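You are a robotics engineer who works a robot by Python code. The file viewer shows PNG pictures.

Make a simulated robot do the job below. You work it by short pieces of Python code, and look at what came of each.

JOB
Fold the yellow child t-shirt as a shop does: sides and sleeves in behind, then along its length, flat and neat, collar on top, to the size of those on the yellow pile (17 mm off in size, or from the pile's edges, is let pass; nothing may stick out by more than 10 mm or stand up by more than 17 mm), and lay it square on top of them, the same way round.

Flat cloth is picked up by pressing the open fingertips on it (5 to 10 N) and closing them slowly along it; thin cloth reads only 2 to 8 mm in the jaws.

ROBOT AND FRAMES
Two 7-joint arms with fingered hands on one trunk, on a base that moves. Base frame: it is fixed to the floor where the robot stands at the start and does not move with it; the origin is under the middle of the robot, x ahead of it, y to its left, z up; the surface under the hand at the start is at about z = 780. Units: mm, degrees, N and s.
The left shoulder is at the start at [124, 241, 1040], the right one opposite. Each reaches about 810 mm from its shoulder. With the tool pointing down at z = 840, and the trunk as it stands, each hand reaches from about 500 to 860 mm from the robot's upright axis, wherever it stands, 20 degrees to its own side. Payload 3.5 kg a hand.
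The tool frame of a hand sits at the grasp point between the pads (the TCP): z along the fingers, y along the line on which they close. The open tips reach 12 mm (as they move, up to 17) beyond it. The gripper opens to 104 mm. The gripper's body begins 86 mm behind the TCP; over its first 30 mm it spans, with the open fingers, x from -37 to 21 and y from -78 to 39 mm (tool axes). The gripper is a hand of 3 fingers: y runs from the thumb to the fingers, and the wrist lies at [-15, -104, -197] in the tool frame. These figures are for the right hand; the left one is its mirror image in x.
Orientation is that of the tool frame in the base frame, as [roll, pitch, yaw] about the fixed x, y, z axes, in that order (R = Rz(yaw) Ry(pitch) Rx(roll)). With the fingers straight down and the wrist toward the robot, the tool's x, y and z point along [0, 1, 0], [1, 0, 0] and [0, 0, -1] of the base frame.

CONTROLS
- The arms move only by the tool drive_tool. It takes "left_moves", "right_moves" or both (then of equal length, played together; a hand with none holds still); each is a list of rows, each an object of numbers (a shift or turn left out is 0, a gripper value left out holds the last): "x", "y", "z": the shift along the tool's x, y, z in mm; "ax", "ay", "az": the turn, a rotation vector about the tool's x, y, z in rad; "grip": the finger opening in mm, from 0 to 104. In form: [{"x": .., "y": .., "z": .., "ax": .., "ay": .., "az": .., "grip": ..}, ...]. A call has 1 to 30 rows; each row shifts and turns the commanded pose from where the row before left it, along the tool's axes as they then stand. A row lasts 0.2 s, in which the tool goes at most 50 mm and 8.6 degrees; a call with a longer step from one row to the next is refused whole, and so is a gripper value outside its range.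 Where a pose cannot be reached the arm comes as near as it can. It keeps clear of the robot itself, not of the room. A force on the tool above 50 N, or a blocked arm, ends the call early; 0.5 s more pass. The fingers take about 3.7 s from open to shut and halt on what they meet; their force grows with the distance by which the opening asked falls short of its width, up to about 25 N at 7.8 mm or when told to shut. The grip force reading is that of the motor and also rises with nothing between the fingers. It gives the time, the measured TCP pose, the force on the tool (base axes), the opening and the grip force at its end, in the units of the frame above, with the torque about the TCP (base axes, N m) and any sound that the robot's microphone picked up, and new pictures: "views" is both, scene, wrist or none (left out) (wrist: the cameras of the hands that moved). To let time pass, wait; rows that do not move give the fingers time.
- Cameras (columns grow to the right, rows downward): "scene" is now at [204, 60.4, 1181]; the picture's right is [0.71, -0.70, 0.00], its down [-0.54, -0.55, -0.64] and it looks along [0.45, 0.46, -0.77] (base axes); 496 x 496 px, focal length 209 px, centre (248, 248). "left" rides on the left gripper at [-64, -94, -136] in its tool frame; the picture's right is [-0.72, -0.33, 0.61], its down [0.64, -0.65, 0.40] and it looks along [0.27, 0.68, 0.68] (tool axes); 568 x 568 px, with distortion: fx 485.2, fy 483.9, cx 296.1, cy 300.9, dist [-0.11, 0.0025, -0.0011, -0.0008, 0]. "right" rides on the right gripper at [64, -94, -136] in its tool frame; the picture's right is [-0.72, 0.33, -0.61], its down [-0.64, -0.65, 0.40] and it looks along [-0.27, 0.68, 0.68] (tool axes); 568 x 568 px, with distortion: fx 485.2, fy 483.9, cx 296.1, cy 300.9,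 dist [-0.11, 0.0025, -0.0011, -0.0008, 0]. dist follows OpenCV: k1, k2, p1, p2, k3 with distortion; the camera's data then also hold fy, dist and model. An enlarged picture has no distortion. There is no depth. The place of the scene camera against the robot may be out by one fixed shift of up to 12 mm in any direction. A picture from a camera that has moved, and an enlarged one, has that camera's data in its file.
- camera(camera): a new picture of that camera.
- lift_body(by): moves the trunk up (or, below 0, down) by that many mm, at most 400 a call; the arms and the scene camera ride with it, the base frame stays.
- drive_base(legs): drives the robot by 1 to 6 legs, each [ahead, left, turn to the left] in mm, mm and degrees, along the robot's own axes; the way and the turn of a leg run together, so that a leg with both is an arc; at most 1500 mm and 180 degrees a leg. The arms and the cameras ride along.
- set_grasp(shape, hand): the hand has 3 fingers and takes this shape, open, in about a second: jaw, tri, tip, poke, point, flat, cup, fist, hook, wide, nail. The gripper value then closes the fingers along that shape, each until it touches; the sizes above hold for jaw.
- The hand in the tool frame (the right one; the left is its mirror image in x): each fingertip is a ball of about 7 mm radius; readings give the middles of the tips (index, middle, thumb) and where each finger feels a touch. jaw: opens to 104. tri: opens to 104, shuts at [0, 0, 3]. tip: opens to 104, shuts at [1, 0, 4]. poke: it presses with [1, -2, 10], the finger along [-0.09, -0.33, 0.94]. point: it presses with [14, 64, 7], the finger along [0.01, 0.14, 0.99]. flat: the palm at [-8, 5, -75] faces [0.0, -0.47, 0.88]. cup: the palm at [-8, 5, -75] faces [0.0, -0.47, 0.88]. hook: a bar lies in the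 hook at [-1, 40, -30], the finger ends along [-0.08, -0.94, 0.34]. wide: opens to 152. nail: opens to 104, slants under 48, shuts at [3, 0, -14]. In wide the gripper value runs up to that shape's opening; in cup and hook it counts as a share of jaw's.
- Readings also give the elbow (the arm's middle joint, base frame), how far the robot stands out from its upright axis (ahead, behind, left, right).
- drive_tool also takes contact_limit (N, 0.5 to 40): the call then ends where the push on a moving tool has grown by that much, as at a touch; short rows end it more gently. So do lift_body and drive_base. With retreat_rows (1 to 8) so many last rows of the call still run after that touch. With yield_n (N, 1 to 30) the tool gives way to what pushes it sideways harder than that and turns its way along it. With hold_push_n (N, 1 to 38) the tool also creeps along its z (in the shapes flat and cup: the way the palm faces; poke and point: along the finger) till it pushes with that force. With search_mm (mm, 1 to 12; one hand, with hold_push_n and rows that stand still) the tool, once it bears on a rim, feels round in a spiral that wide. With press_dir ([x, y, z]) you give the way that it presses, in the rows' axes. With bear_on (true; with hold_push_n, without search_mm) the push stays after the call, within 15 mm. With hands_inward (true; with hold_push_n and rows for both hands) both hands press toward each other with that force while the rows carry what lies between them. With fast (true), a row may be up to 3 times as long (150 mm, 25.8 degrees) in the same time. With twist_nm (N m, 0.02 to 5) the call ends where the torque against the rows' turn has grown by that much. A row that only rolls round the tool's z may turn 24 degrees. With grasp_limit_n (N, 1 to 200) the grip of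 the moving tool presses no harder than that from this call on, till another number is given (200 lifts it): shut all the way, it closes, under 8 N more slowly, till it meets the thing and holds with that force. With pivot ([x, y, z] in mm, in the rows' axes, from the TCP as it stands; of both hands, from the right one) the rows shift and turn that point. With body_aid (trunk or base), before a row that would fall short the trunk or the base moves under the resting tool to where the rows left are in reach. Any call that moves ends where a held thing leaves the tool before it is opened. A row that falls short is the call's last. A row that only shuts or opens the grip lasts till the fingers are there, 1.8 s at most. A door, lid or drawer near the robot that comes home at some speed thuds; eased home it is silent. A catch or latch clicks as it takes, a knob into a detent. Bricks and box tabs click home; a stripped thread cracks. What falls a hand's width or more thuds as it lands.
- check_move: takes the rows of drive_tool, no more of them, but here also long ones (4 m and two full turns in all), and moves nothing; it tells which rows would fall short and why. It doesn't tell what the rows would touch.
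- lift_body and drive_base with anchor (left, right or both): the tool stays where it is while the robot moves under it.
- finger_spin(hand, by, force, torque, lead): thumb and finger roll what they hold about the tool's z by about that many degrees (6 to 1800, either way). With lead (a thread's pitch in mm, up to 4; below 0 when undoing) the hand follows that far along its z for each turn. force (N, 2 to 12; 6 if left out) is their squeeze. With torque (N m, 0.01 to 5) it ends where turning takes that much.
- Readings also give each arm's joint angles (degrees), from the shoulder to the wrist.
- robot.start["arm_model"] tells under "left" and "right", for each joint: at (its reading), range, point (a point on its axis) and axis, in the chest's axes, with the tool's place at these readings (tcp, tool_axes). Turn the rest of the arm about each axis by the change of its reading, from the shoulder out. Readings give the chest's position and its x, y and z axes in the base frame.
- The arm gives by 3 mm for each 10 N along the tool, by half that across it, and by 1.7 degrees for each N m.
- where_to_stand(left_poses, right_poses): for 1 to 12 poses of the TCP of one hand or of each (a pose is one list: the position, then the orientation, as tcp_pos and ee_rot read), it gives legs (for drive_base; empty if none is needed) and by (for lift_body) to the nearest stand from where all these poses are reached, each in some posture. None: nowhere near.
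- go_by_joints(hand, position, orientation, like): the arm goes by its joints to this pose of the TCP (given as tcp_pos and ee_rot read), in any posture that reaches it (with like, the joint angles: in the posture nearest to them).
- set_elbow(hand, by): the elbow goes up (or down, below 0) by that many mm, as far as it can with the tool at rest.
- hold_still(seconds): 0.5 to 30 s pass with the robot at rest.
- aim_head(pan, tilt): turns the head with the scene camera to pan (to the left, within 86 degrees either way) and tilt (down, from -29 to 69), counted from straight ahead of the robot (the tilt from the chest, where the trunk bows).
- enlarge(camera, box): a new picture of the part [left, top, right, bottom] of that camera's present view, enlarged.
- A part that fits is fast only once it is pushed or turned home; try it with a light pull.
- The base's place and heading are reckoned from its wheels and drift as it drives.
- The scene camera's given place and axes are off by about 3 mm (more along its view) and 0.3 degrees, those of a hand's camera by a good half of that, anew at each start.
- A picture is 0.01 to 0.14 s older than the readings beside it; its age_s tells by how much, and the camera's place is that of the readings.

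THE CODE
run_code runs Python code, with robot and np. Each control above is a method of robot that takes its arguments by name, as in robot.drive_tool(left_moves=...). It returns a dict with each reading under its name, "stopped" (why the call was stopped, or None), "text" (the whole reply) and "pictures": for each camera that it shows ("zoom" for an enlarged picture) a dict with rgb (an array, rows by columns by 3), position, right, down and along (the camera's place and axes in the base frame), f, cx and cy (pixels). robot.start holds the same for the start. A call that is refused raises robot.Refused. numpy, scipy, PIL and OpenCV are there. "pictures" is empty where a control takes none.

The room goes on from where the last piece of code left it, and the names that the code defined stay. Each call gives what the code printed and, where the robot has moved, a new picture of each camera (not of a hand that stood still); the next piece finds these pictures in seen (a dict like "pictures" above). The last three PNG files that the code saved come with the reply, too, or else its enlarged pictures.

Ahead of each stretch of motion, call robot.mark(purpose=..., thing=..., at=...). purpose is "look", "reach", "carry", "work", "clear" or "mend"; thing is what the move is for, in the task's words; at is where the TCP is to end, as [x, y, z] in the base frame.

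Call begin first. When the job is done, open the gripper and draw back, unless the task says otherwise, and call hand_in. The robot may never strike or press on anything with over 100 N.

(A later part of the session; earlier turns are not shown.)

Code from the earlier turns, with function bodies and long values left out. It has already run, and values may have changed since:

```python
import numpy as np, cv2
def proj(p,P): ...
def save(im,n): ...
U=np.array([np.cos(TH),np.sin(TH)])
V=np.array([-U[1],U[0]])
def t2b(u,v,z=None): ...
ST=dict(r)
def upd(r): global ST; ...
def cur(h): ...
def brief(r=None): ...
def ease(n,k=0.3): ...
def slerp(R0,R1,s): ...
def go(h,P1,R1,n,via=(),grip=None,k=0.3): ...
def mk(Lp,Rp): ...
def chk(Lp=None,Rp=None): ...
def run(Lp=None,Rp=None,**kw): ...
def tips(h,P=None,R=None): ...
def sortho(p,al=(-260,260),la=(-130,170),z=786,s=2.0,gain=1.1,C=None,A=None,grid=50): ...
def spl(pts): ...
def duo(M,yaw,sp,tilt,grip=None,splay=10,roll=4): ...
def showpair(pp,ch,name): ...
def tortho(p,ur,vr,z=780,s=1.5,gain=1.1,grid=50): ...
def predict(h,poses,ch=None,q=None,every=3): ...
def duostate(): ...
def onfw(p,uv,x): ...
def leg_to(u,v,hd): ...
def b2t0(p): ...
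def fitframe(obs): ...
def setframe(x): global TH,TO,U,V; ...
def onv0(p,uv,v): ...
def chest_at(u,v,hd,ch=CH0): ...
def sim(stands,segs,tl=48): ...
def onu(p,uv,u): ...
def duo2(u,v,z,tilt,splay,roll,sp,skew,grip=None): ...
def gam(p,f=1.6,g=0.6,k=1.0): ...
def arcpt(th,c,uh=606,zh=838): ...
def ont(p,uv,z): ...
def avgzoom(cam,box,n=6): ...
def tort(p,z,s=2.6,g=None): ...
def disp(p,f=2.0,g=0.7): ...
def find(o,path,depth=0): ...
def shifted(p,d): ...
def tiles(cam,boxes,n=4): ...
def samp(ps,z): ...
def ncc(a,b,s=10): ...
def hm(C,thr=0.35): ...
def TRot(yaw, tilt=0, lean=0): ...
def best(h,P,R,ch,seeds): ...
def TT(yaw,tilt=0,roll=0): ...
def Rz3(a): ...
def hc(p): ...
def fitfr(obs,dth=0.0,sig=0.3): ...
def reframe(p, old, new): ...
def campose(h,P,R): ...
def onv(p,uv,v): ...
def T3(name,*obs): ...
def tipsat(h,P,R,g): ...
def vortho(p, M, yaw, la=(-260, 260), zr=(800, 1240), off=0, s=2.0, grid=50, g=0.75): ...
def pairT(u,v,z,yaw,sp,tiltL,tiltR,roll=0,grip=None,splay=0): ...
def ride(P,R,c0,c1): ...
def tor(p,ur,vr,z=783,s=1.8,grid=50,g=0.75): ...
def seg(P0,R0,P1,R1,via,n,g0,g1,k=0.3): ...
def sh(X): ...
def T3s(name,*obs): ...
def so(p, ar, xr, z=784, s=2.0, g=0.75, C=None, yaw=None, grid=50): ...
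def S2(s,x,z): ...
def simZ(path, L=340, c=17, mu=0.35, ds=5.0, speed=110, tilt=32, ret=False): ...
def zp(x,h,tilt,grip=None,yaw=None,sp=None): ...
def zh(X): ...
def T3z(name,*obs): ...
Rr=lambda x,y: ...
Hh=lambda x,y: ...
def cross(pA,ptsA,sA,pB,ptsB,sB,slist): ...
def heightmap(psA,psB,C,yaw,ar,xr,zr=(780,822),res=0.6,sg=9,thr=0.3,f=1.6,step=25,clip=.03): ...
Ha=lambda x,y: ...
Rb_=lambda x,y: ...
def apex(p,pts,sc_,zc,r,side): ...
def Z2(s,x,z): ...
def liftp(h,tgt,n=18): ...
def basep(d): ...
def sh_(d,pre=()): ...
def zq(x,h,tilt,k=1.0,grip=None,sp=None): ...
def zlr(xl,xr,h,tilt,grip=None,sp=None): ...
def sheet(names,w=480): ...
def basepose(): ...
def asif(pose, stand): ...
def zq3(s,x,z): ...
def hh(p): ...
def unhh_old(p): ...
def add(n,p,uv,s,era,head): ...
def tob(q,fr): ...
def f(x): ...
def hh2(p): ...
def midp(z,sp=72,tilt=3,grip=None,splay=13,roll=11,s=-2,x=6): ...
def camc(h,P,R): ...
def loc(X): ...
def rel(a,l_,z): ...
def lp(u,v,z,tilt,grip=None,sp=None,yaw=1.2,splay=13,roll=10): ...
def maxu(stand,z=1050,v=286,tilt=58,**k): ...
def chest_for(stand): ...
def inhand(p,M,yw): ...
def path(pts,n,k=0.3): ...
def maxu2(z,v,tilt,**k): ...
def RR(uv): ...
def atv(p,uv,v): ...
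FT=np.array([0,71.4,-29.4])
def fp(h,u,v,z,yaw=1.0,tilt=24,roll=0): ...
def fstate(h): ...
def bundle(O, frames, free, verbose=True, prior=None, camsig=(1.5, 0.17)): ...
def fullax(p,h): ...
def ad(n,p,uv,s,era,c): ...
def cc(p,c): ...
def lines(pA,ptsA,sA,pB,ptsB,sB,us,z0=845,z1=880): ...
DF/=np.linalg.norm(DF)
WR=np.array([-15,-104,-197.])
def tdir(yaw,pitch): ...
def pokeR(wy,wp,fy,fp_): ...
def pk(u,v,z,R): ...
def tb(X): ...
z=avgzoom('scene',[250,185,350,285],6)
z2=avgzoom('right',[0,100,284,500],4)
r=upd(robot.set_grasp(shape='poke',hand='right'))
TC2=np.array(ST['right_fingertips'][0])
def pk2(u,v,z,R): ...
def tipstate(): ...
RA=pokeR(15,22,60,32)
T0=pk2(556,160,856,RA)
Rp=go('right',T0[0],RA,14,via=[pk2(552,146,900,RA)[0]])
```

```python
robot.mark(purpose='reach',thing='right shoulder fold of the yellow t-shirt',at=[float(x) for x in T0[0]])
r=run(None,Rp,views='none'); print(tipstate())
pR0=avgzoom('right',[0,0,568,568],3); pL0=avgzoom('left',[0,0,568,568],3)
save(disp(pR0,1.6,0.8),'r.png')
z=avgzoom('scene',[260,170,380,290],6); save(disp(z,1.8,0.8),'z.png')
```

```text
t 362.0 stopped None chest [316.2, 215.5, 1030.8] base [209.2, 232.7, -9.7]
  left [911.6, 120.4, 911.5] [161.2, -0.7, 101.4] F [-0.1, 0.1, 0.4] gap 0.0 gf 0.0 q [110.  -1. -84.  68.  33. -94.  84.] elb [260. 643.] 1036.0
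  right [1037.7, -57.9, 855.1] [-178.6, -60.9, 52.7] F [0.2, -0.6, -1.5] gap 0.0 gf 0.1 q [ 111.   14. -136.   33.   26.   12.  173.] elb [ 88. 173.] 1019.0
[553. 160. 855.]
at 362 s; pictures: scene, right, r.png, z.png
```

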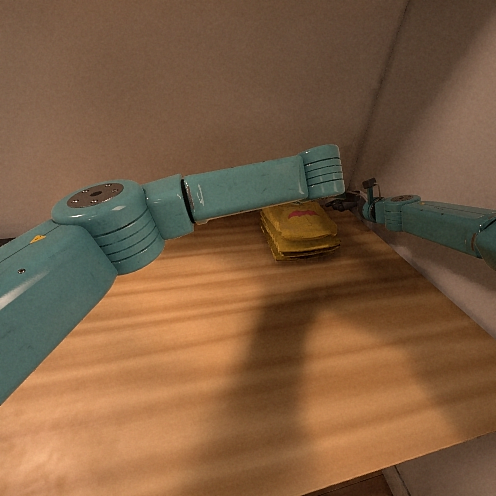

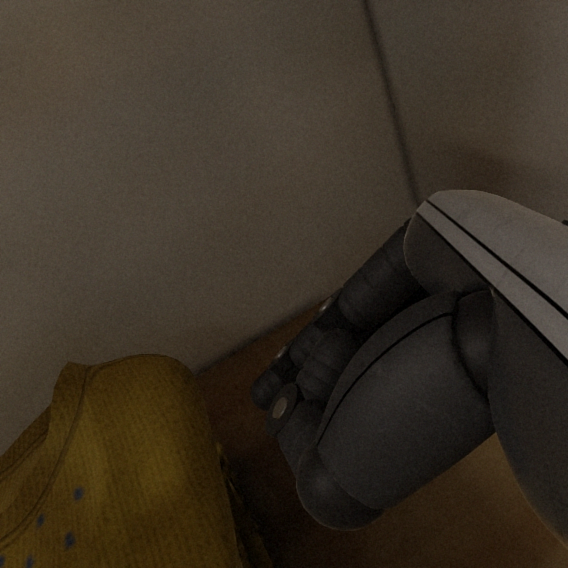

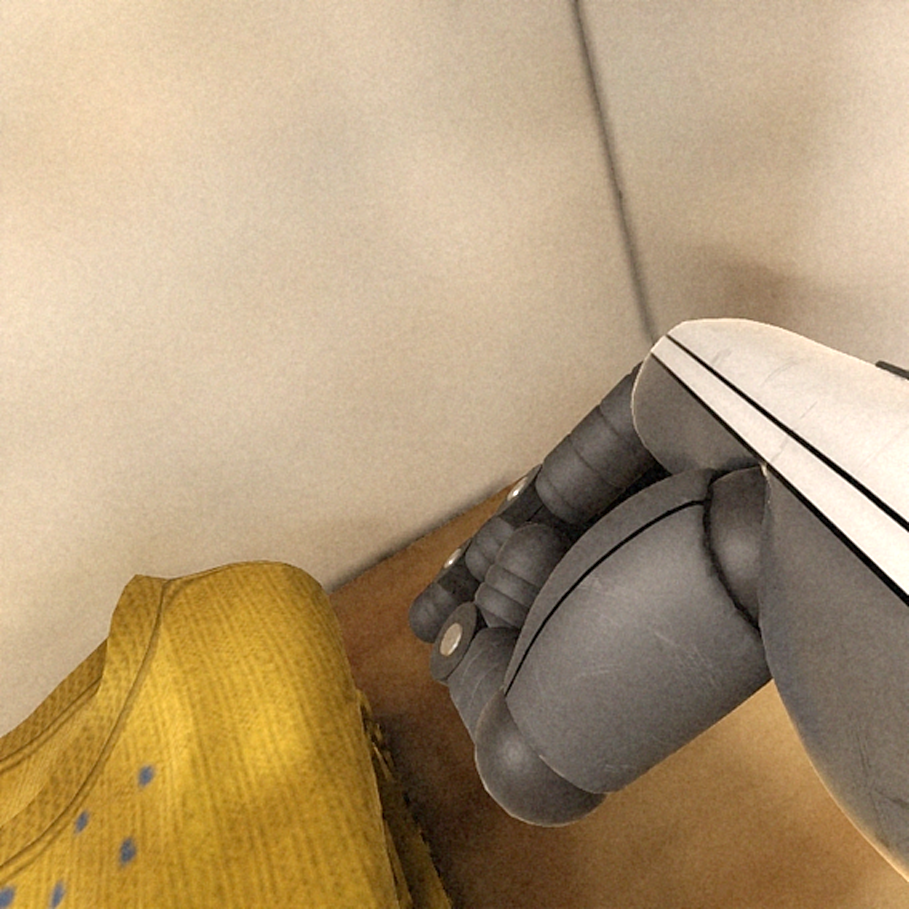

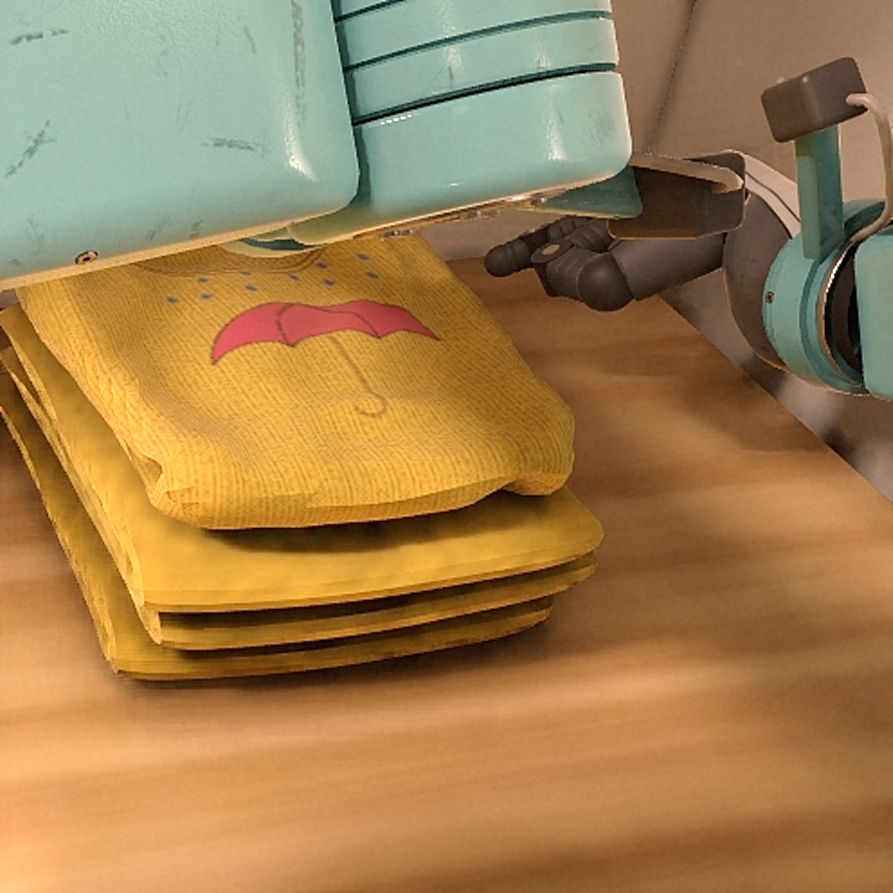

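```python
q=cc(pR0,'right'); print(tb(np.array(q['position'])), pR0['rgb'].shape)
for uv in [(330,600),(345,650),(360,720),(375,790),(390,860),(400,905),(310,575),(270,561),(220,567),(170,577),(135,577)]:
    print(uv,[ont(q,np.array(uv)/1.6,z).round() for z in (855,865,880)])
print('tip',proj(q,tips('right')[0])*1.6)
for uv in [(365,700),(385,750),(420,835),(450,905)]: print('pile',ont(q,np.array(uv)/1.6,815).round(),ont(q,np.array(uv)/1.6,795).round())
```

```text
[421. 165. 980.] (568, 568, 3)
(330, 600) [array([583., 182., 855.]), array([570., 181., 865.]), array([550., 179., 880.])]
(345, 650) [array([561., 184., 855.]), array([550., 182., 865.]), array([533., 180., 880.])]
(360, 720) [array([538., 187., 855.]), array([529., 185., 865.]), array([515., 183., 880.])]
(375, 790) [array([519., 190., 855.]), array([512., 188., 865.]), array([500., 185., 880.])]
(390, 860) [array([504., 192., 855.]), array([497., 190., 865.]), array([487., 187., 880.])]
(400, 905) [array([495., 193., 855.]), array([489., 191., 865.]), array([480., 188., 880.])]
(310, 575) [array([598., 185., 855.]), array([584., 183., 865.]), array([563., 181., 880.])]
(270, 561) [array([616., 194., 855.]), array([601., 192., 865.]), array([577., 188., 880.])]
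(220, 567) [array([629., 210., 855.]), array([612., 206., 865.]), array([587., 201., 880.])]
(170, 577) [array([639., 227., 855.]), array([622., 222., 865.]), array([596., 215., 880.])]
(135, 577) [array([652., 239., 855.]), array([633., 233., 865.]), array([605., 224., 880.])]
tip [437.6 620.5]
pile [582. 191. 815.] [601. 194. 795.]
pile [561. 191. 815.] [578. 194. 795.]
pile [532. 192. 815.] [545. 195. 795.]
pile [512. 192. 815.] [523. 195. 795.]
at 362 s; pictures: none, as the robot has not moved
```

```python
RB=pokeR(16,22,60,34)
T1=pk2(564,200,855,RB)
Rp=go('right',T1[0],RB,8)
chk(None,Rp)
robot.mark(purpose='work',thing='tuck in the right side fold of the yellow t-shirt',at=[float(x) for x in T1[0]])
r=run(None,Rp,views='none'); print(tipstate())
pR1=avgzoom('right',[0,0,568,568],3); pL1=avgzoom('left',[0,0,568,568],3)
save(disp(pR1,1.6,0.8),'r.png'); save(disp(pL1,1.6,0.8),'l.png')
z=avgzoom('scene',[260,170,380,290],6); save(disp(z,1.8,0.8),'z.png')
```

```text
right_moves max step 6.6 mm 0.6 deg
every row is in reach
right fingertips at the last pose, as now bent (base frame): [[1041.0, -14.0, 854.0], [1010.0, -51.0, 870.0], [1017.0, -41.0, 880.0]]
t 363.9 stopped None chest [316.2, 215.5, 1030.8] base [209.2, 232.7, -9.7]
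  left [911.5, 120.4, 911.5] [161.2, -0.7, 101.4] F [0.1, 0.3, 0.4] gap 0.0 gf 0.0 q [110.  -1. -84.  68.  33. -94.  84.] elb [260. 643.] 1036.0
  right [1038.5, -16.2, 854.1] [176.3, -59.3, 59.8] F [0.2, -1.2, -1.7] gap 0.0 gf 0.1 q [ 111.   12. -134.   37.   25.    8.  169.] elb [ 93. 185.] 1022.0
[561. 201. 854.]
at 365 s; pictures: scene, right, r.png, l.png, z.png
```

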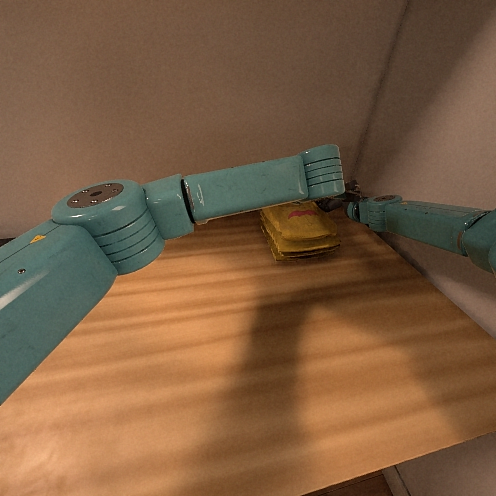

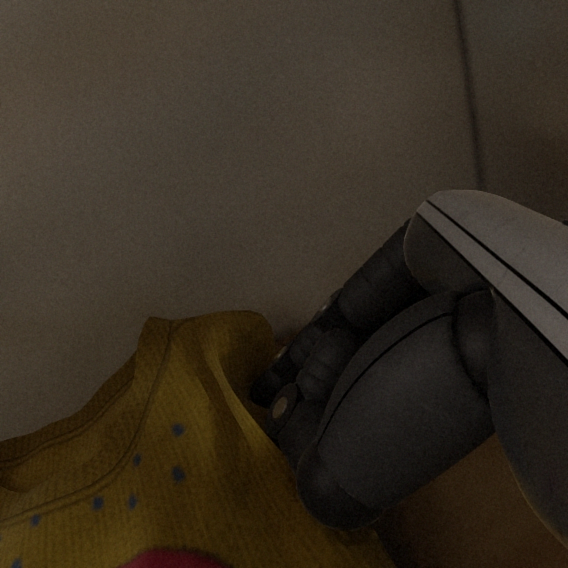

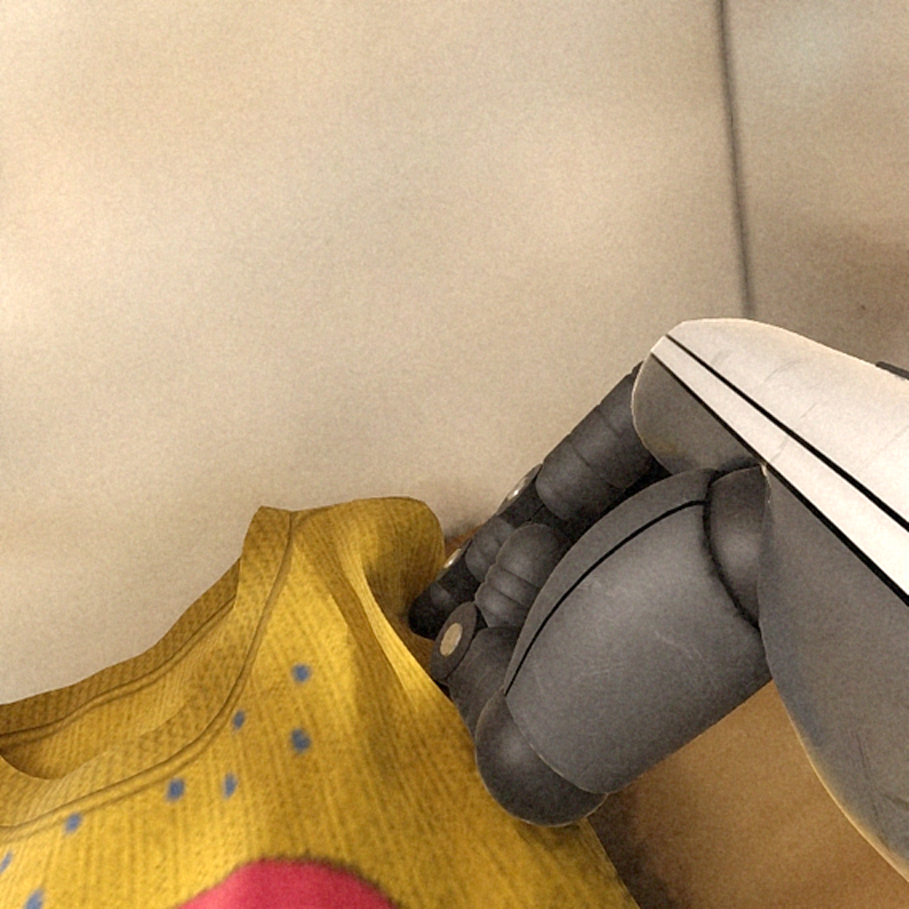

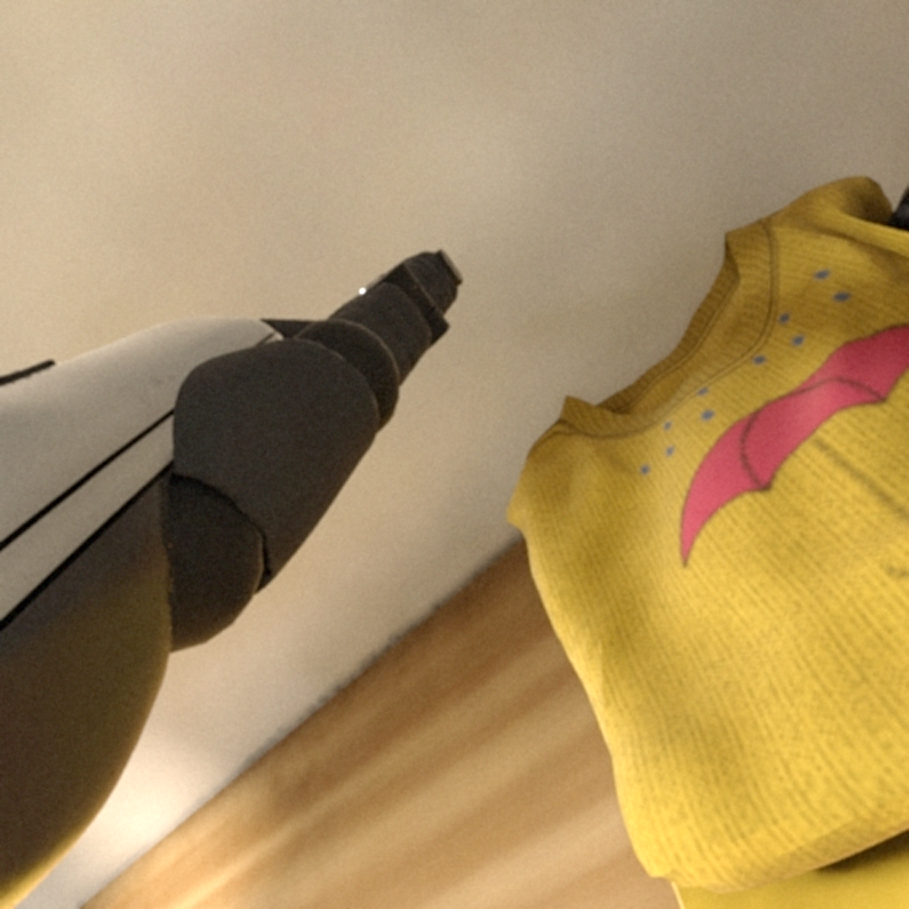

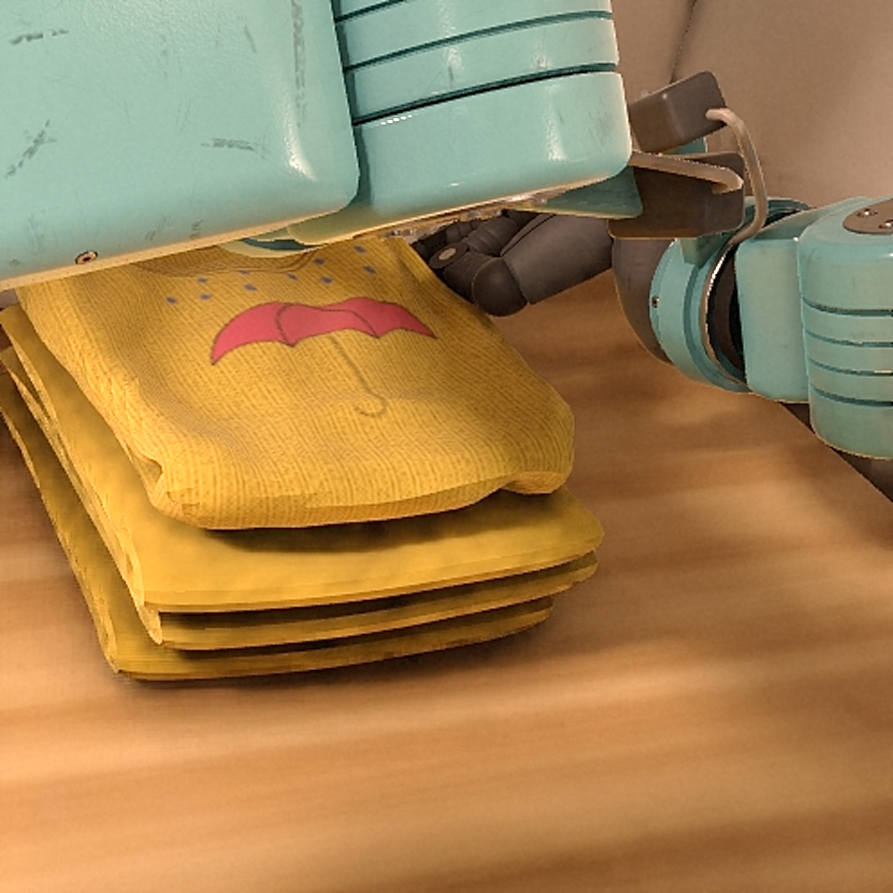

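```python
zR=avgzoom('right',[130,270,330,470],5); zL=avgzoom('left',[400,80,568,248],5)
save(disp(zR,1.6,0.8),'r.png'); save(disp(zL,1.6,0.8),'l.png')
q=cc(pR1,'right'); print(tb(np.array(q['position'])))
for uv in [(445,545),(438,520),(415,498),(370,497),(295,512),(262,507),(375,600),(420,660),(590,825),(638,905)]:
    print(uv,[ont(q,np.array(uv)/1.6,z).round() for z in (855,865,880)])
```

```text
[427. 206. 977.]
(445, 545) [array([585., 189., 855.]), array([572., 190., 865.]), array([553., 192., 880.])]
(438, 520) [array([598., 186., 855.]), array([584., 188., 865.]), array([563., 190., 880.])]
(415, 498) [array([614., 188., 855.]), array([599., 190., 865.]), array([576., 192., 880.])]
(370, 497) [array([627., 201., 855.]), array([611., 201., 865.]), array([586., 202., 880.])]
(295, 512) [array([640., 225., 855.]), array([623., 224., 865.]), array([597., 221., 880.])]
(262, 507) [array([654., 235., 855.]), array([635., 233., 865.]), array([607., 229., 880.])]
(375, 600) [array([578., 213., 855.]), array([566., 212., 865.]), array([547., 212., 880.])]
(420, 660) [array([550., 209., 855.]), array([540., 209., 865.]), array([525., 209., 880.])]
(590, 825) [array([494., 195., 855.]), array([489., 196., 865.]), array([480., 197., 880.])]
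(638, 905) [array([479., 195., 855.]), array([475., 196., 865.]), array([468., 197., 880.])]
at 365 s; pictures: r.png, l.png
```

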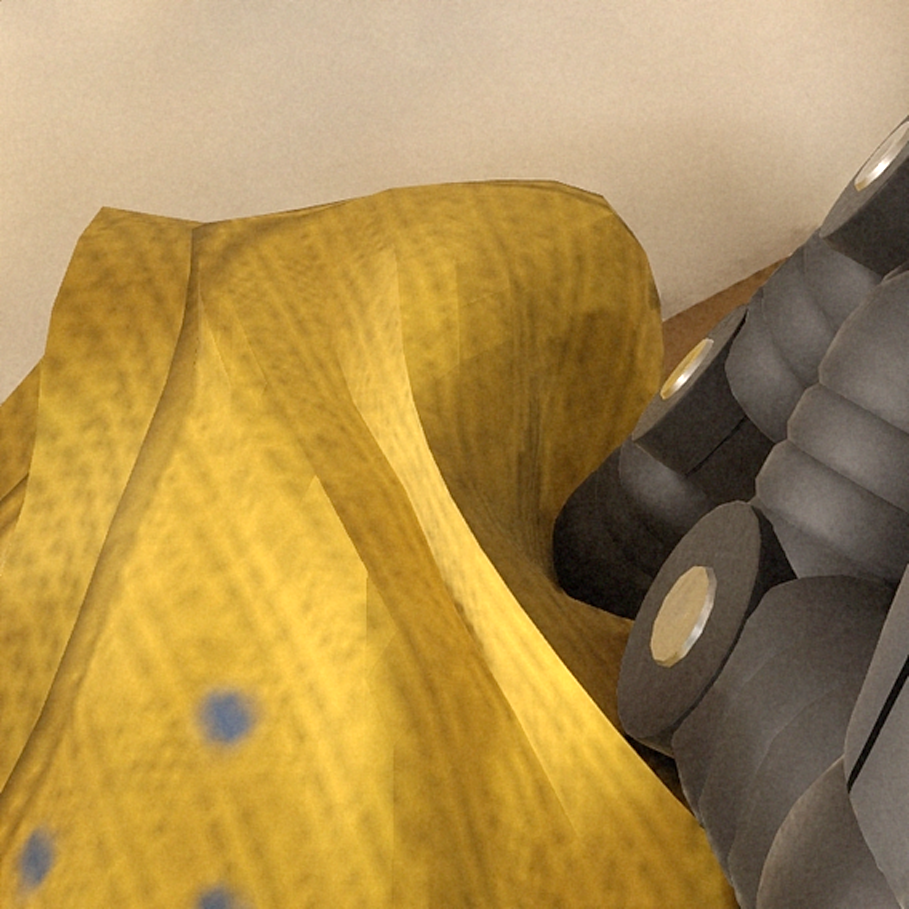

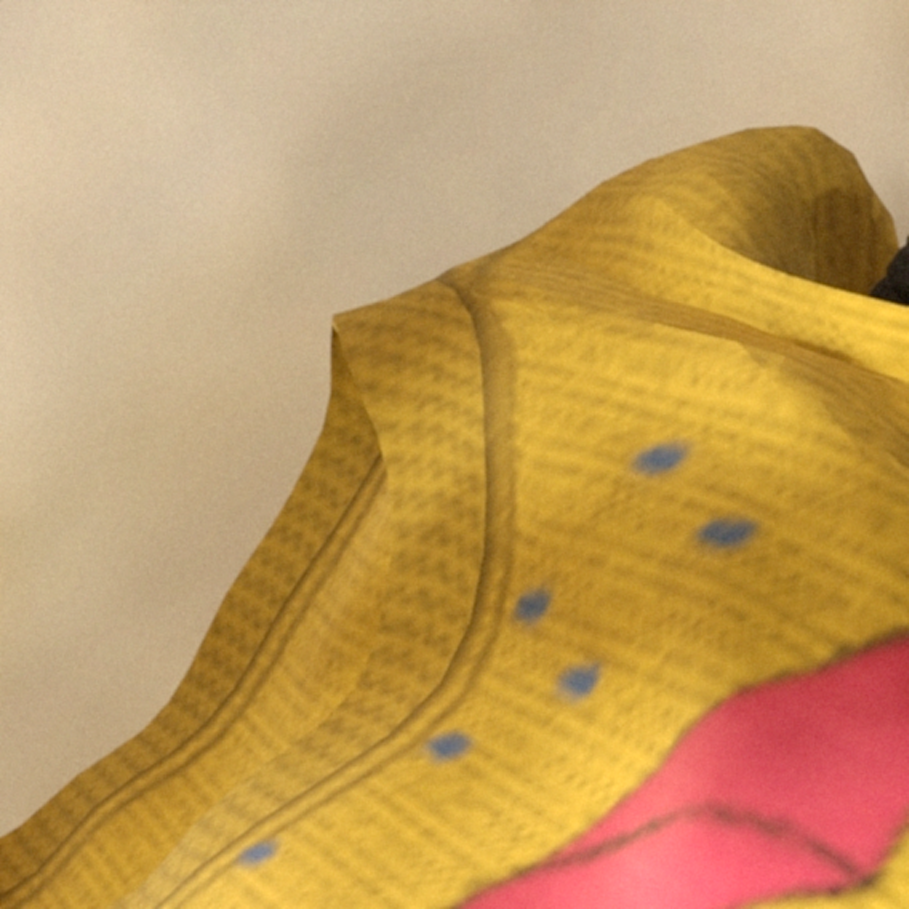

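```python
a=cc(zR,'right'); b=cc(zL,'left')
for n,u1,u2 in [('collar tip',(103,207),(335,316)),('collar seam',(197,224),(442,278)),('c1',(555,181),(812,127)),('c2',(604,197),(851,150)),('c3',(650,270),(893,222)),('drop',(227,717),(660,458))]:
    T3(n,(a,u1,1.6),(b,u2,1.6))
```

```text
collar tip [626.8 232. ] 870.2 [0. 0.]
collar seam [611.4 223.3] 871.9 [0.4 0.4]
c1 [590.7 191.2] 868.2 [2.8 2.8]
c2 [597.3 186.9] 859.5 [3.1 3.1]
c3 [602.9 184.8] 845.3 [3. 3.]
drop [544.9 232.2] 873.7 [0. 0.]
at 365 s; pictures: none, as the robot has not moved
```

```python
def pkpath(pts,n,R0,R1,k=0.25):
    Q=path(pts,n,k); ss=ease(n,k); return [pk2(*q,slerp(R0,R1,s)) for q,s in zip(Q,ss)]
P0,R0=cur('right')
for RC in (pokeR(14,22,58,33),pokeR(10,22,52,34),pokeR(8,20,50,32)):
    Rp=pkpath([(564,200,855),(562,180,856),(574,168,856),(594,168,855),(599,184,854),(600,204,854)],16,R0,RC)
    chk(None,Rp); predict('right',Rp,every=4)
    p=Rp[-1]; print([tb(x) for x in tips('right',p[0],p[1])],tb(p[0]+p[1]@WR))
```

```text
right_moves max step 8.3 mm 0.2 deg
right hand would fall short: row 7, 8, 9 (row 7: joint 3, 7 at its end (1 is at the shoulder); short by 8.0 mm and 0.0 degrees; the last pose is in reach with the trunk moved by -50.0 mm; with body_aid the robot looks for a place from which the rows are in reach)
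right fingertips at the last pose, as now bent (base frame): [[1076.0, -4.0, 854.0], [1043.0, -40.0, 869.0], [1051.0, -30.0, 879.0]]
  right 3 [ 111.   12. -135.   34.   26.   11.  170.] err 0 elb [ 92. 182.] 1019
  right 7 [ 107.    6. -145.   21.   37.   16.  170.] err 21 elb [102. 205.] 998
  right 11 [ 107.    4. -145.   22.   38.   12.  170.] err 30 elb [106. 216.] 997
  right 15 [ 108.    3. -145.   24.   39.   10.  170.] err 25 elb [109. 222.] 1002
[array([597., 205., 853.]), array([558., 175., 869.]), array([568., 183., 879.])] [392. 157. 937.]
right_moves max step 8.3 mm 0.5 deg
right hand would fall short: row 7, 8, 9 (row 7: joint 3, 7 at its end (1 is at the shoulder); short by 5.0 mm and 0.0 degrees; the last pose is in reach with the trunk moved by -100.0 mm; with body_aid the robot looks for a place from which the rows are in reach)
right fingertips at the last pose, as now bent (base frame): [[1076.0, -3.0, 854.0], [1040.0, -37.0, 869.0], [1049.0, -28.0, 879.0]]
  right 3 [ 111.   12. -134.   35.   25.    9.  170.] err 0 elb [ 91. 180.] 1021
  right 7 [ 108.    6. -145.   23.   37.   13.  170.] err 17 elb [103. 206.] 1001
  right 11 [ 108.    4. -145.   24.   38.    8.  170.] err 24 elb [108. 218.] 1001
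  right 15 [ 109.    2. -145.   26.   39.    4.  170.] err 18 elb [110. 225.] 1006
[array([597., 205., 853.]), array([556., 178., 869.]), array([567., 186., 879.])] [389. 172. 936.]
right_moves max step 8.3 mm 0.7 deg
right hand would fall short: row 8, 9 (row 8: joint 3, 7 at its end (1 is at the shoulder); short by 10.0 mm and 1.0 degrees; the last pose is in reach with the trunk moved by -100.0 mm; with body_aid the robot looks for a place from which the rows are in reach)
right fingertips at the last pose, as now bent (base frame): [[1076.0, -3.0, 854.0], [1039.0, -36.0, 867.0], [1048.0, -27.0, 878.0]]
  right 3 [ 111.   13. -133.   36.   25.    7.  169.] err 0 elb [ 90. 178.] 1020
  right 7 [ 107.    6. -145.   22.   38.   12.  170.] err 12 elb [104. 209.] 998
  right 11 [ 107.    3. -145.   22.   40.    7.  170.] err 17 elb [109. 223.] 995
  right 15 [ 108.    1. -145.   24.   41.    3.  170.] err 10 elb [112. 231.] 999
[array([597., 205., 853.]), array([554., 180., 867.]), array([565., 187., 877.])] [385. 179. 929.]
at 365 s; pictures: scene
```

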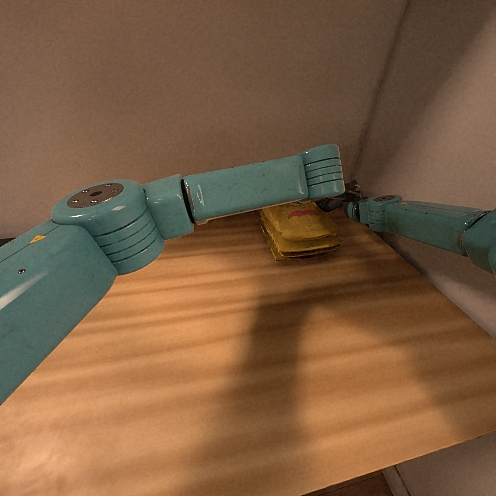

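```python
pts=[(564,200,855),(562,180,856),(574,169,856),(593,169,855),(598,184,854),(599,204,854)]
for o in [(14,24,58,40),(12,22,52,40),(14,26,52,42),(10,24,48,40),(16,24,56,44),(14,22,58,42),(12,26,48,44)]:
    RC=pokeR(*o)
    Q=path(pts,16,0.25); ss=np.minimum(1,ease(16,0.25)*2.2)
    Rp=[pk2(*q,slerp(R0,RC,s)) for q,s in zip(Q,ss)]
    t=robot.check_move(**mk(None,Rp))['text']; p=Rp[-1]
    print(o,t.split('\n')[0][:150],[tb(x) for x in tips('right',p[0],p[1])],tb(p[0]+p[1]@WR),tb(p[0]+p[1]@np.array([-10,30,-20])))
```

```text
(14, 24, 58, 40) right hand would fall short: row 7, 8, 9 (row 7: joint 3, 7 at its end (1 is at the shoulder); short by 5.0 mm and 1.0 degrees; the last pose is in re [array([596., 204., 853.]), array([558., 175., 873.]), array([568., 185., 881.])] [394. 157. 943.] [599. 166. 860.]
(12, 22, 52, 40) right hand would fall short: row 8, 9, 10 (row 8: joint 3, 7 at its end (1 is at the shoulder); short by 7.0 mm and 0.0 degrees; the last pose is in r [array([596., 204., 853.]), array([557., 176., 872.]), array([567., 187., 881.])] [389. 164. 935.] [598. 167. 862.]
(14, 26, 52, 42) right hand would fall short: row 7, 8, 9 (row 7: joint 3, 7 at its end (1 is at the shoulder); short by 7.0 mm and 1.0 degrees; the last pose is in re [array([596., 204., 853.]), array([559., 175., 875.]), array([569., 186., 883.])] [396. 159. 950.] [600. 167. 862.]
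(10, 24, 48, 40) right hand would fall short: row 8, 9 (row 8: joint 3, 7 at its end (1 is at the shoulder); short by 7.0 mm and 0.0 degrees; the last pose is in reach [array([596., 205., 853.]), array([556., 178., 873.]), array([567., 188., 882.])] [390. 173. 942.] [597. 167. 861.]
(16, 24, 56, 44) right hand would fall short: row 7, 8, 9, 10 (row 7: the arm is stretched; short by 8.0 mm and 2.0 degrees; the last pose is in reach with the trunk m [array([596., 204., 853.]), array([560., 174., 875.]), array([569., 186., 883.])] [395. 150. 943.] [602. 168. 865.]
(14, 22, 58, 42) right hand would fall short: row 7, 8, 9, 10 (row 7: the arm is stretched; short by 4.0 mm and 1.0 degrees; the last pose is in reach with the trunk m [array([596., 204., 853.]), array([558., 175., 873.]), array([568., 186., 881.])] [391. 156. 936.] [600. 167. 863.]
(12, 26, 48, 44) right hand would fall short: row 8, 9, 11 (row 8: joint 3, 7 at its end (1 is at the shoulder); short by 10.0 mm and 1.0 degrees; the last pose is in  [array([596., 204., 853.]), array([559., 177., 876.]), array([569., 188., 884.])] [394. 166. 949.] [600. 167. 865.]
at 365 s; pictures: scene
```

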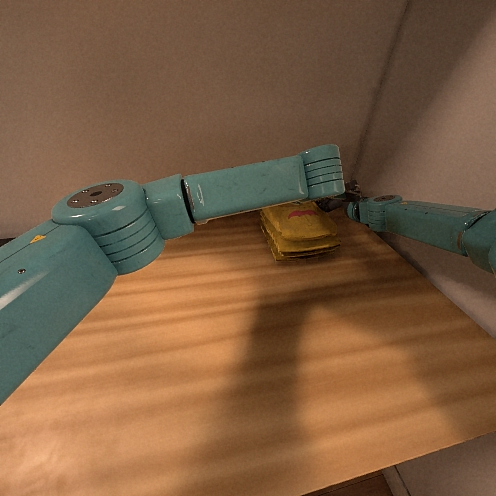

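```python
pts=[(564,200,855),(562,180,856),(576,170,856),(597,170,855),(601,184,854),(602,204,854)]
for o in [(4,20,44,34),(2,20,42,36),(0,20,40,34),(0,22,38,38),(-3,20,36,36),(4,18,48,36),(2,18,46,36),(0,18,44,36)]:
    RC=pokeR(*o)
    Q=path(pts,16,0.25); ss=np.clip((ease(16,0.25)-0.1)*2.6,0,1)
    Rp=[pk2(*q,slerp(R0,RC,s)) for q,s in zip(Q,ss)]
    t=robot.check_move(**mk(None,Rp))['text']; p=Rp[-1]
    print(o,t.split('\n')[0][:130],[tb(x) for x in tips('right',p[0],p[1])],tb(p[0]+p[1]@WR))
```

```text
(4, 20, 44, 34) right hand would fall short: row 9, 10 (row 9: joint 3, 7 at its end (1 is at the shoulder); short by 4.0 mm and 0.0 degrees; anot [array([599., 205., 853.]), array([555., 183., 868.]), array([566., 190., 878.])] [386. 194. 929.]
(2, 20, 42, 36) every row is in reach [array([599., 205., 853.]), array([555., 184., 869.]), array([566., 192., 879.])] [386. 201. 928.]
(0, 20, 40, 34) every row is in reach [array([599., 205., 853.]), array([554., 186., 868.]), array([565., 192., 878.])] [386. 209. 929.]
(0, 22, 38, 38) right hand would fall short: row 11 (row 11: the arm is stretched; short by 8.0 mm and 0.0 degrees; another posture of the arm rea [array([599., 205., 853.]), array([555., 186., 871.]), array([567., 193., 880.])] [388. 209. 935.]
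(-3, 20, 36, 36) every row is in reach [array([599., 205., 853.]), array([553., 188., 869.]), array([565., 195., 879.])] [386. 220. 928.]
(4, 18, 48, 36) right hand would fall short: row 10 (row 10: joint 3, 7 at its end (1 is at the shoulder); short by 5.0 mm and 0.0 degrees; anothe [array([599., 205., 852.]), array([555., 182., 868.]), array([566., 190., 878.])] [384. 192. 921.]
(2, 18, 46, 36) right hand would fall short: row 11 (row 11: joint 3, 7 at its end (1 is at the shoulder); short by 8.0 mm and 0.0 degrees; anothe [array([599., 205., 852.]), array([555., 184., 868.]), array([565., 191., 878.])] [383. 200. 921.]
(0, 18, 44, 36) every row is in reach [array([599., 205., 852.]), array([554., 186., 868.]), array([565., 193., 878.])] [383. 207. 921.]
at 365 s; pictures: scene
```

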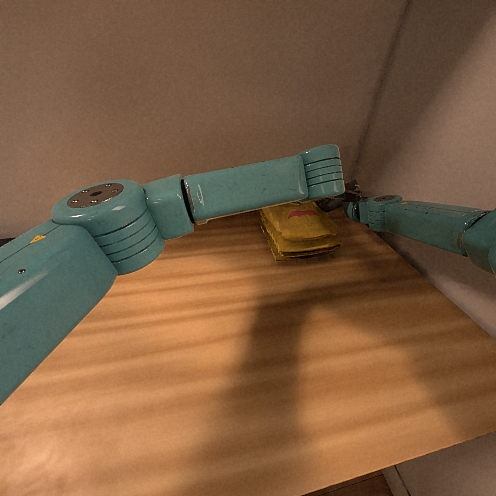

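```python
X=T3('knuckle',(cc(pR1,'right'),(540,765),1.6),(cc(hh2(z),'head'),(497,287),1.8))
KN=R0.T@(X-P0); print(KN)
body=np.array([[-37,-78,-116],[-37,-60,-90],[-37,0,-116],[-28,-20,-86],[-28,30,-70],[-28,20,-40],[21,-78,-116],[-30,-85,-150]])
for o,t in [((16,22,60,34),(564,200,855)),((2,20,42,36),(602,204,854)),((6,22,48,36),(602,204,854))]:
    RC=pokeR(*o); p=pk2(*t,RC); print(o,'knuckle',tb(p[0]+RC@KN)); print([tuple(tb(p[0]+RC@b).astype(int).tolist()) for b in body])
    print('axes',[np.r_[RC[:2,i]@U,RC[:2,i]@V,RC[2,i]].round(2) for i in range(3)])
```

```text
knuckle [492.5 199.7] 881.4 [0.9 0.9]
[  1.9 -46.6 -53.4]
(16, 22, 60, 34) knuckle [492. 199. 881.]
[(419, 168, 878), (447, 172, 866), (475, 114, 881), (482, 150, 873), (527, 125, 867), (538, 150, 851), (438, 191, 928), (395, 155, 902)]
axes [array([0.3, 0.4, 0.9]), array([ 0.7, -0.7,  0. ]), array([ 0.6,  0.6, -0.5])]
(2, 20, 42, 36) knuckle [531. 221. 876.]
[(452, 205, 871), (482, 201, 860), (496, 141, 882), (510, 174, 871), (550, 139, 870), (567, 160, 853), (474, 228, 920), (426, 199, 894)]
axes [array([0.4, 0.4, 0.8]), array([ 0.6, -0.8,  0.1]), array([ 0.8,  0.4, -0.5])]
(6, 22, 48, 36) knuckle [531. 216. 879.]
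[(453, 196, 877), (482, 194, 865), (500, 134, 883), (513, 168, 873), (554, 136, 869), (569, 158, 852), (475, 218, 926), (428, 188, 900)]
axes [array([0.4, 0.4, 0.8]), array([ 0.6, -0.8,  0.1]), array([ 0.7,  0.5, -0.5])]
at 365 s; pictures: none, as the robot has not moved
```

```python
for pts in ([(564,200,855),(562,181,857),(574,173,857),(590,173,856),(597,186,855),(600,204,854)],):
  for o in [(14,22,58,33),(14,20,58,33),(12,20,56,33),(12,18,56,32),(10,20,54,33),(10,18,54,32),(8,20,52,33),(14,18,58,32),(12,16,56,30)]:
    RC=pokeR(*o)
    Q=path(pts,16,0.25); ss=np.clip((ease(16,0.25)-0.1)*2.6,0,1)
    Rp=[pk2(*q,slerp(R0,RC,s)) for q,s in zip(Q,ss)]
    t=robot.check_move(**mk(None,Rp))['text']; p=Rp[-1]
    print(o,t.split('\n')[0][:130],tb(p[0]+p[1]@KN),tb(p[0]+p[1]@WR))
```

```text
(14, 22, 58, 33) right hand would fall short: row 7, 8, 9, 11 (row 7: joint 3, 7 at its end (1 is at the shoulder); short by 4.0 mm and 0.0 degrees [529. 206. 881.] [392. 157. 937.]
(14, 20, 58, 33) right hand would fall short: row 8, 9, 10 (row 8: joint 3, 7 at its end (1 is at the shoulder); short by 7.0 mm and 0.0 degrees; t [527. 206. 878.] [389. 156. 929.]
(12, 20, 56, 33) right hand would fall short: row 9, 10 (row 9: joint 3, 7 at its end (1 is at the shoulder); short by 8.0 mm and 0.0 degrees; the  [528. 208. 878.] [388. 163. 929.]
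(12, 18, 56, 32) right hand would fall short: row 9, 10 (row 9: the arm is stretched; short by 6.0 mm and 0.0 degrees; the last pose is in reach wi [527. 208. 875.] [385. 162. 922.]
(10, 20, 54, 33) right hand would fall short: row 9, 10 (row 9: joint 3, 7 at its end (1 is at the shoulder); short by 5.0 mm and 0.0 degrees; the  [528. 211. 878.] [386. 171. 929.]
(10, 18, 54, 32) right hand would fall short: row 9, 10 (row 9: joint 7 at its end (1 is at the shoulder); short by 4.0 mm and 0.0 degrees; the las [527. 210. 875.] [384. 170. 922.]
(8, 20, 52, 33) right hand would fall short: row 10 (row 10: joint 3, 7 at its end (1 is at the shoulder); short by 3.0 mm and 0.0 degrees; the la [528. 213. 878.] [385. 178. 929.]
(14, 18, 58, 32) right hand would fall short: row 8, 9, 10 (row 8: joint 7 at its end (1 is at the shoulder); short by 6.0 mm and 1.0 degrees; the  [527. 205. 875.] [387. 155. 922.]
(12, 16, 56, 30) right hand would fall short: row 9, 10 (row 9: the arm is stretched; short by 7.0 mm and 0.0 degrees; the last pose is in reach wi [526. 208. 873.] [383. 162. 914.]
at 365 s; pictures: scene
```

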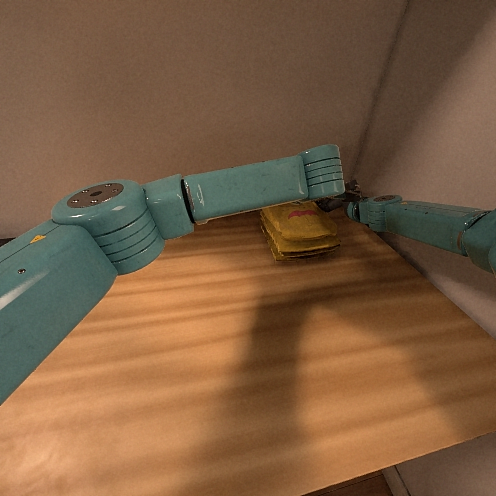

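```python
RC=pokeR(8,22,52,33)
pts=[(564,200,855),(562,181,857),(574,171,857),(592,172,856)]
Q=path(pts,9,0.3); ss=np.clip((ease(9,0.3)-0.25)*1.5,0,1)
Rp=[pk2(*q,slerp(R0,RC,s)) for q,s in zip(Q,ss)]
chk(None,Rp)
robot.mark(purpose='reach',thing='right shoulder corner of the yellow t-shirt',at=[float(x) for x in Rp[-1][0]])
r=run(None,Rp,views='none'); print(tipstate())
pR2=avgzoom('right',[0,0,568,568],3); zL2=avgzoom('left',[400,80,568,248],4)
save(disp(pR2,1.6,0.8),'r.png'); save(disp(zL2,1.6,0.8),'l.png')
z=avgzoom('scene',[260,170,380,290],6); save(disp(z,1.8,0.8),'z.png')
```

```text
right_moves max step 8.5 mm 1.9 deg
right hand would fall short: row 7, 8 (row 7: joint 3, 7 at its end (1 is at the shoulder); short by 8.0 mm and 2.0 degrees; the last pose is in reach with the trunk moved by -100.0 mm; with body_aid the robot looks for a place from which the rows are in reach)
right fingertips at the last pose, as now bent (base frame): [[1074.0, -36.0, 856.0], [1037.0, -69.0, 871.0], [1046.0, -60.0, 881.0]]
t 366.3 stopped None chest [316.2, 215.6, 1030.8] base [209.2, 232.7, -9.7]
  left [911.6, 120.5, 911.5] [161.2, -0.7, 101.4] F [0.0, 0.5, 0.1] gap 0.0 gf 0.1 q [110.  -1. -84.  68.  33. -94.  84.] elb [260. 643.] 1036.0
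  right [1055.5, -42.1, 855.9] [177.4, -60.2, 52.3] F [0.3, -1.3, -1.7] gap 0.0 gf 0.0 q [ 110.    6. -147.   27.   38.    9.  174.] elb [103. 205.] 1013.0
[573. 172. 856.]
at 366 s; pictures: scene, right, r.png, l.png, z.png
```

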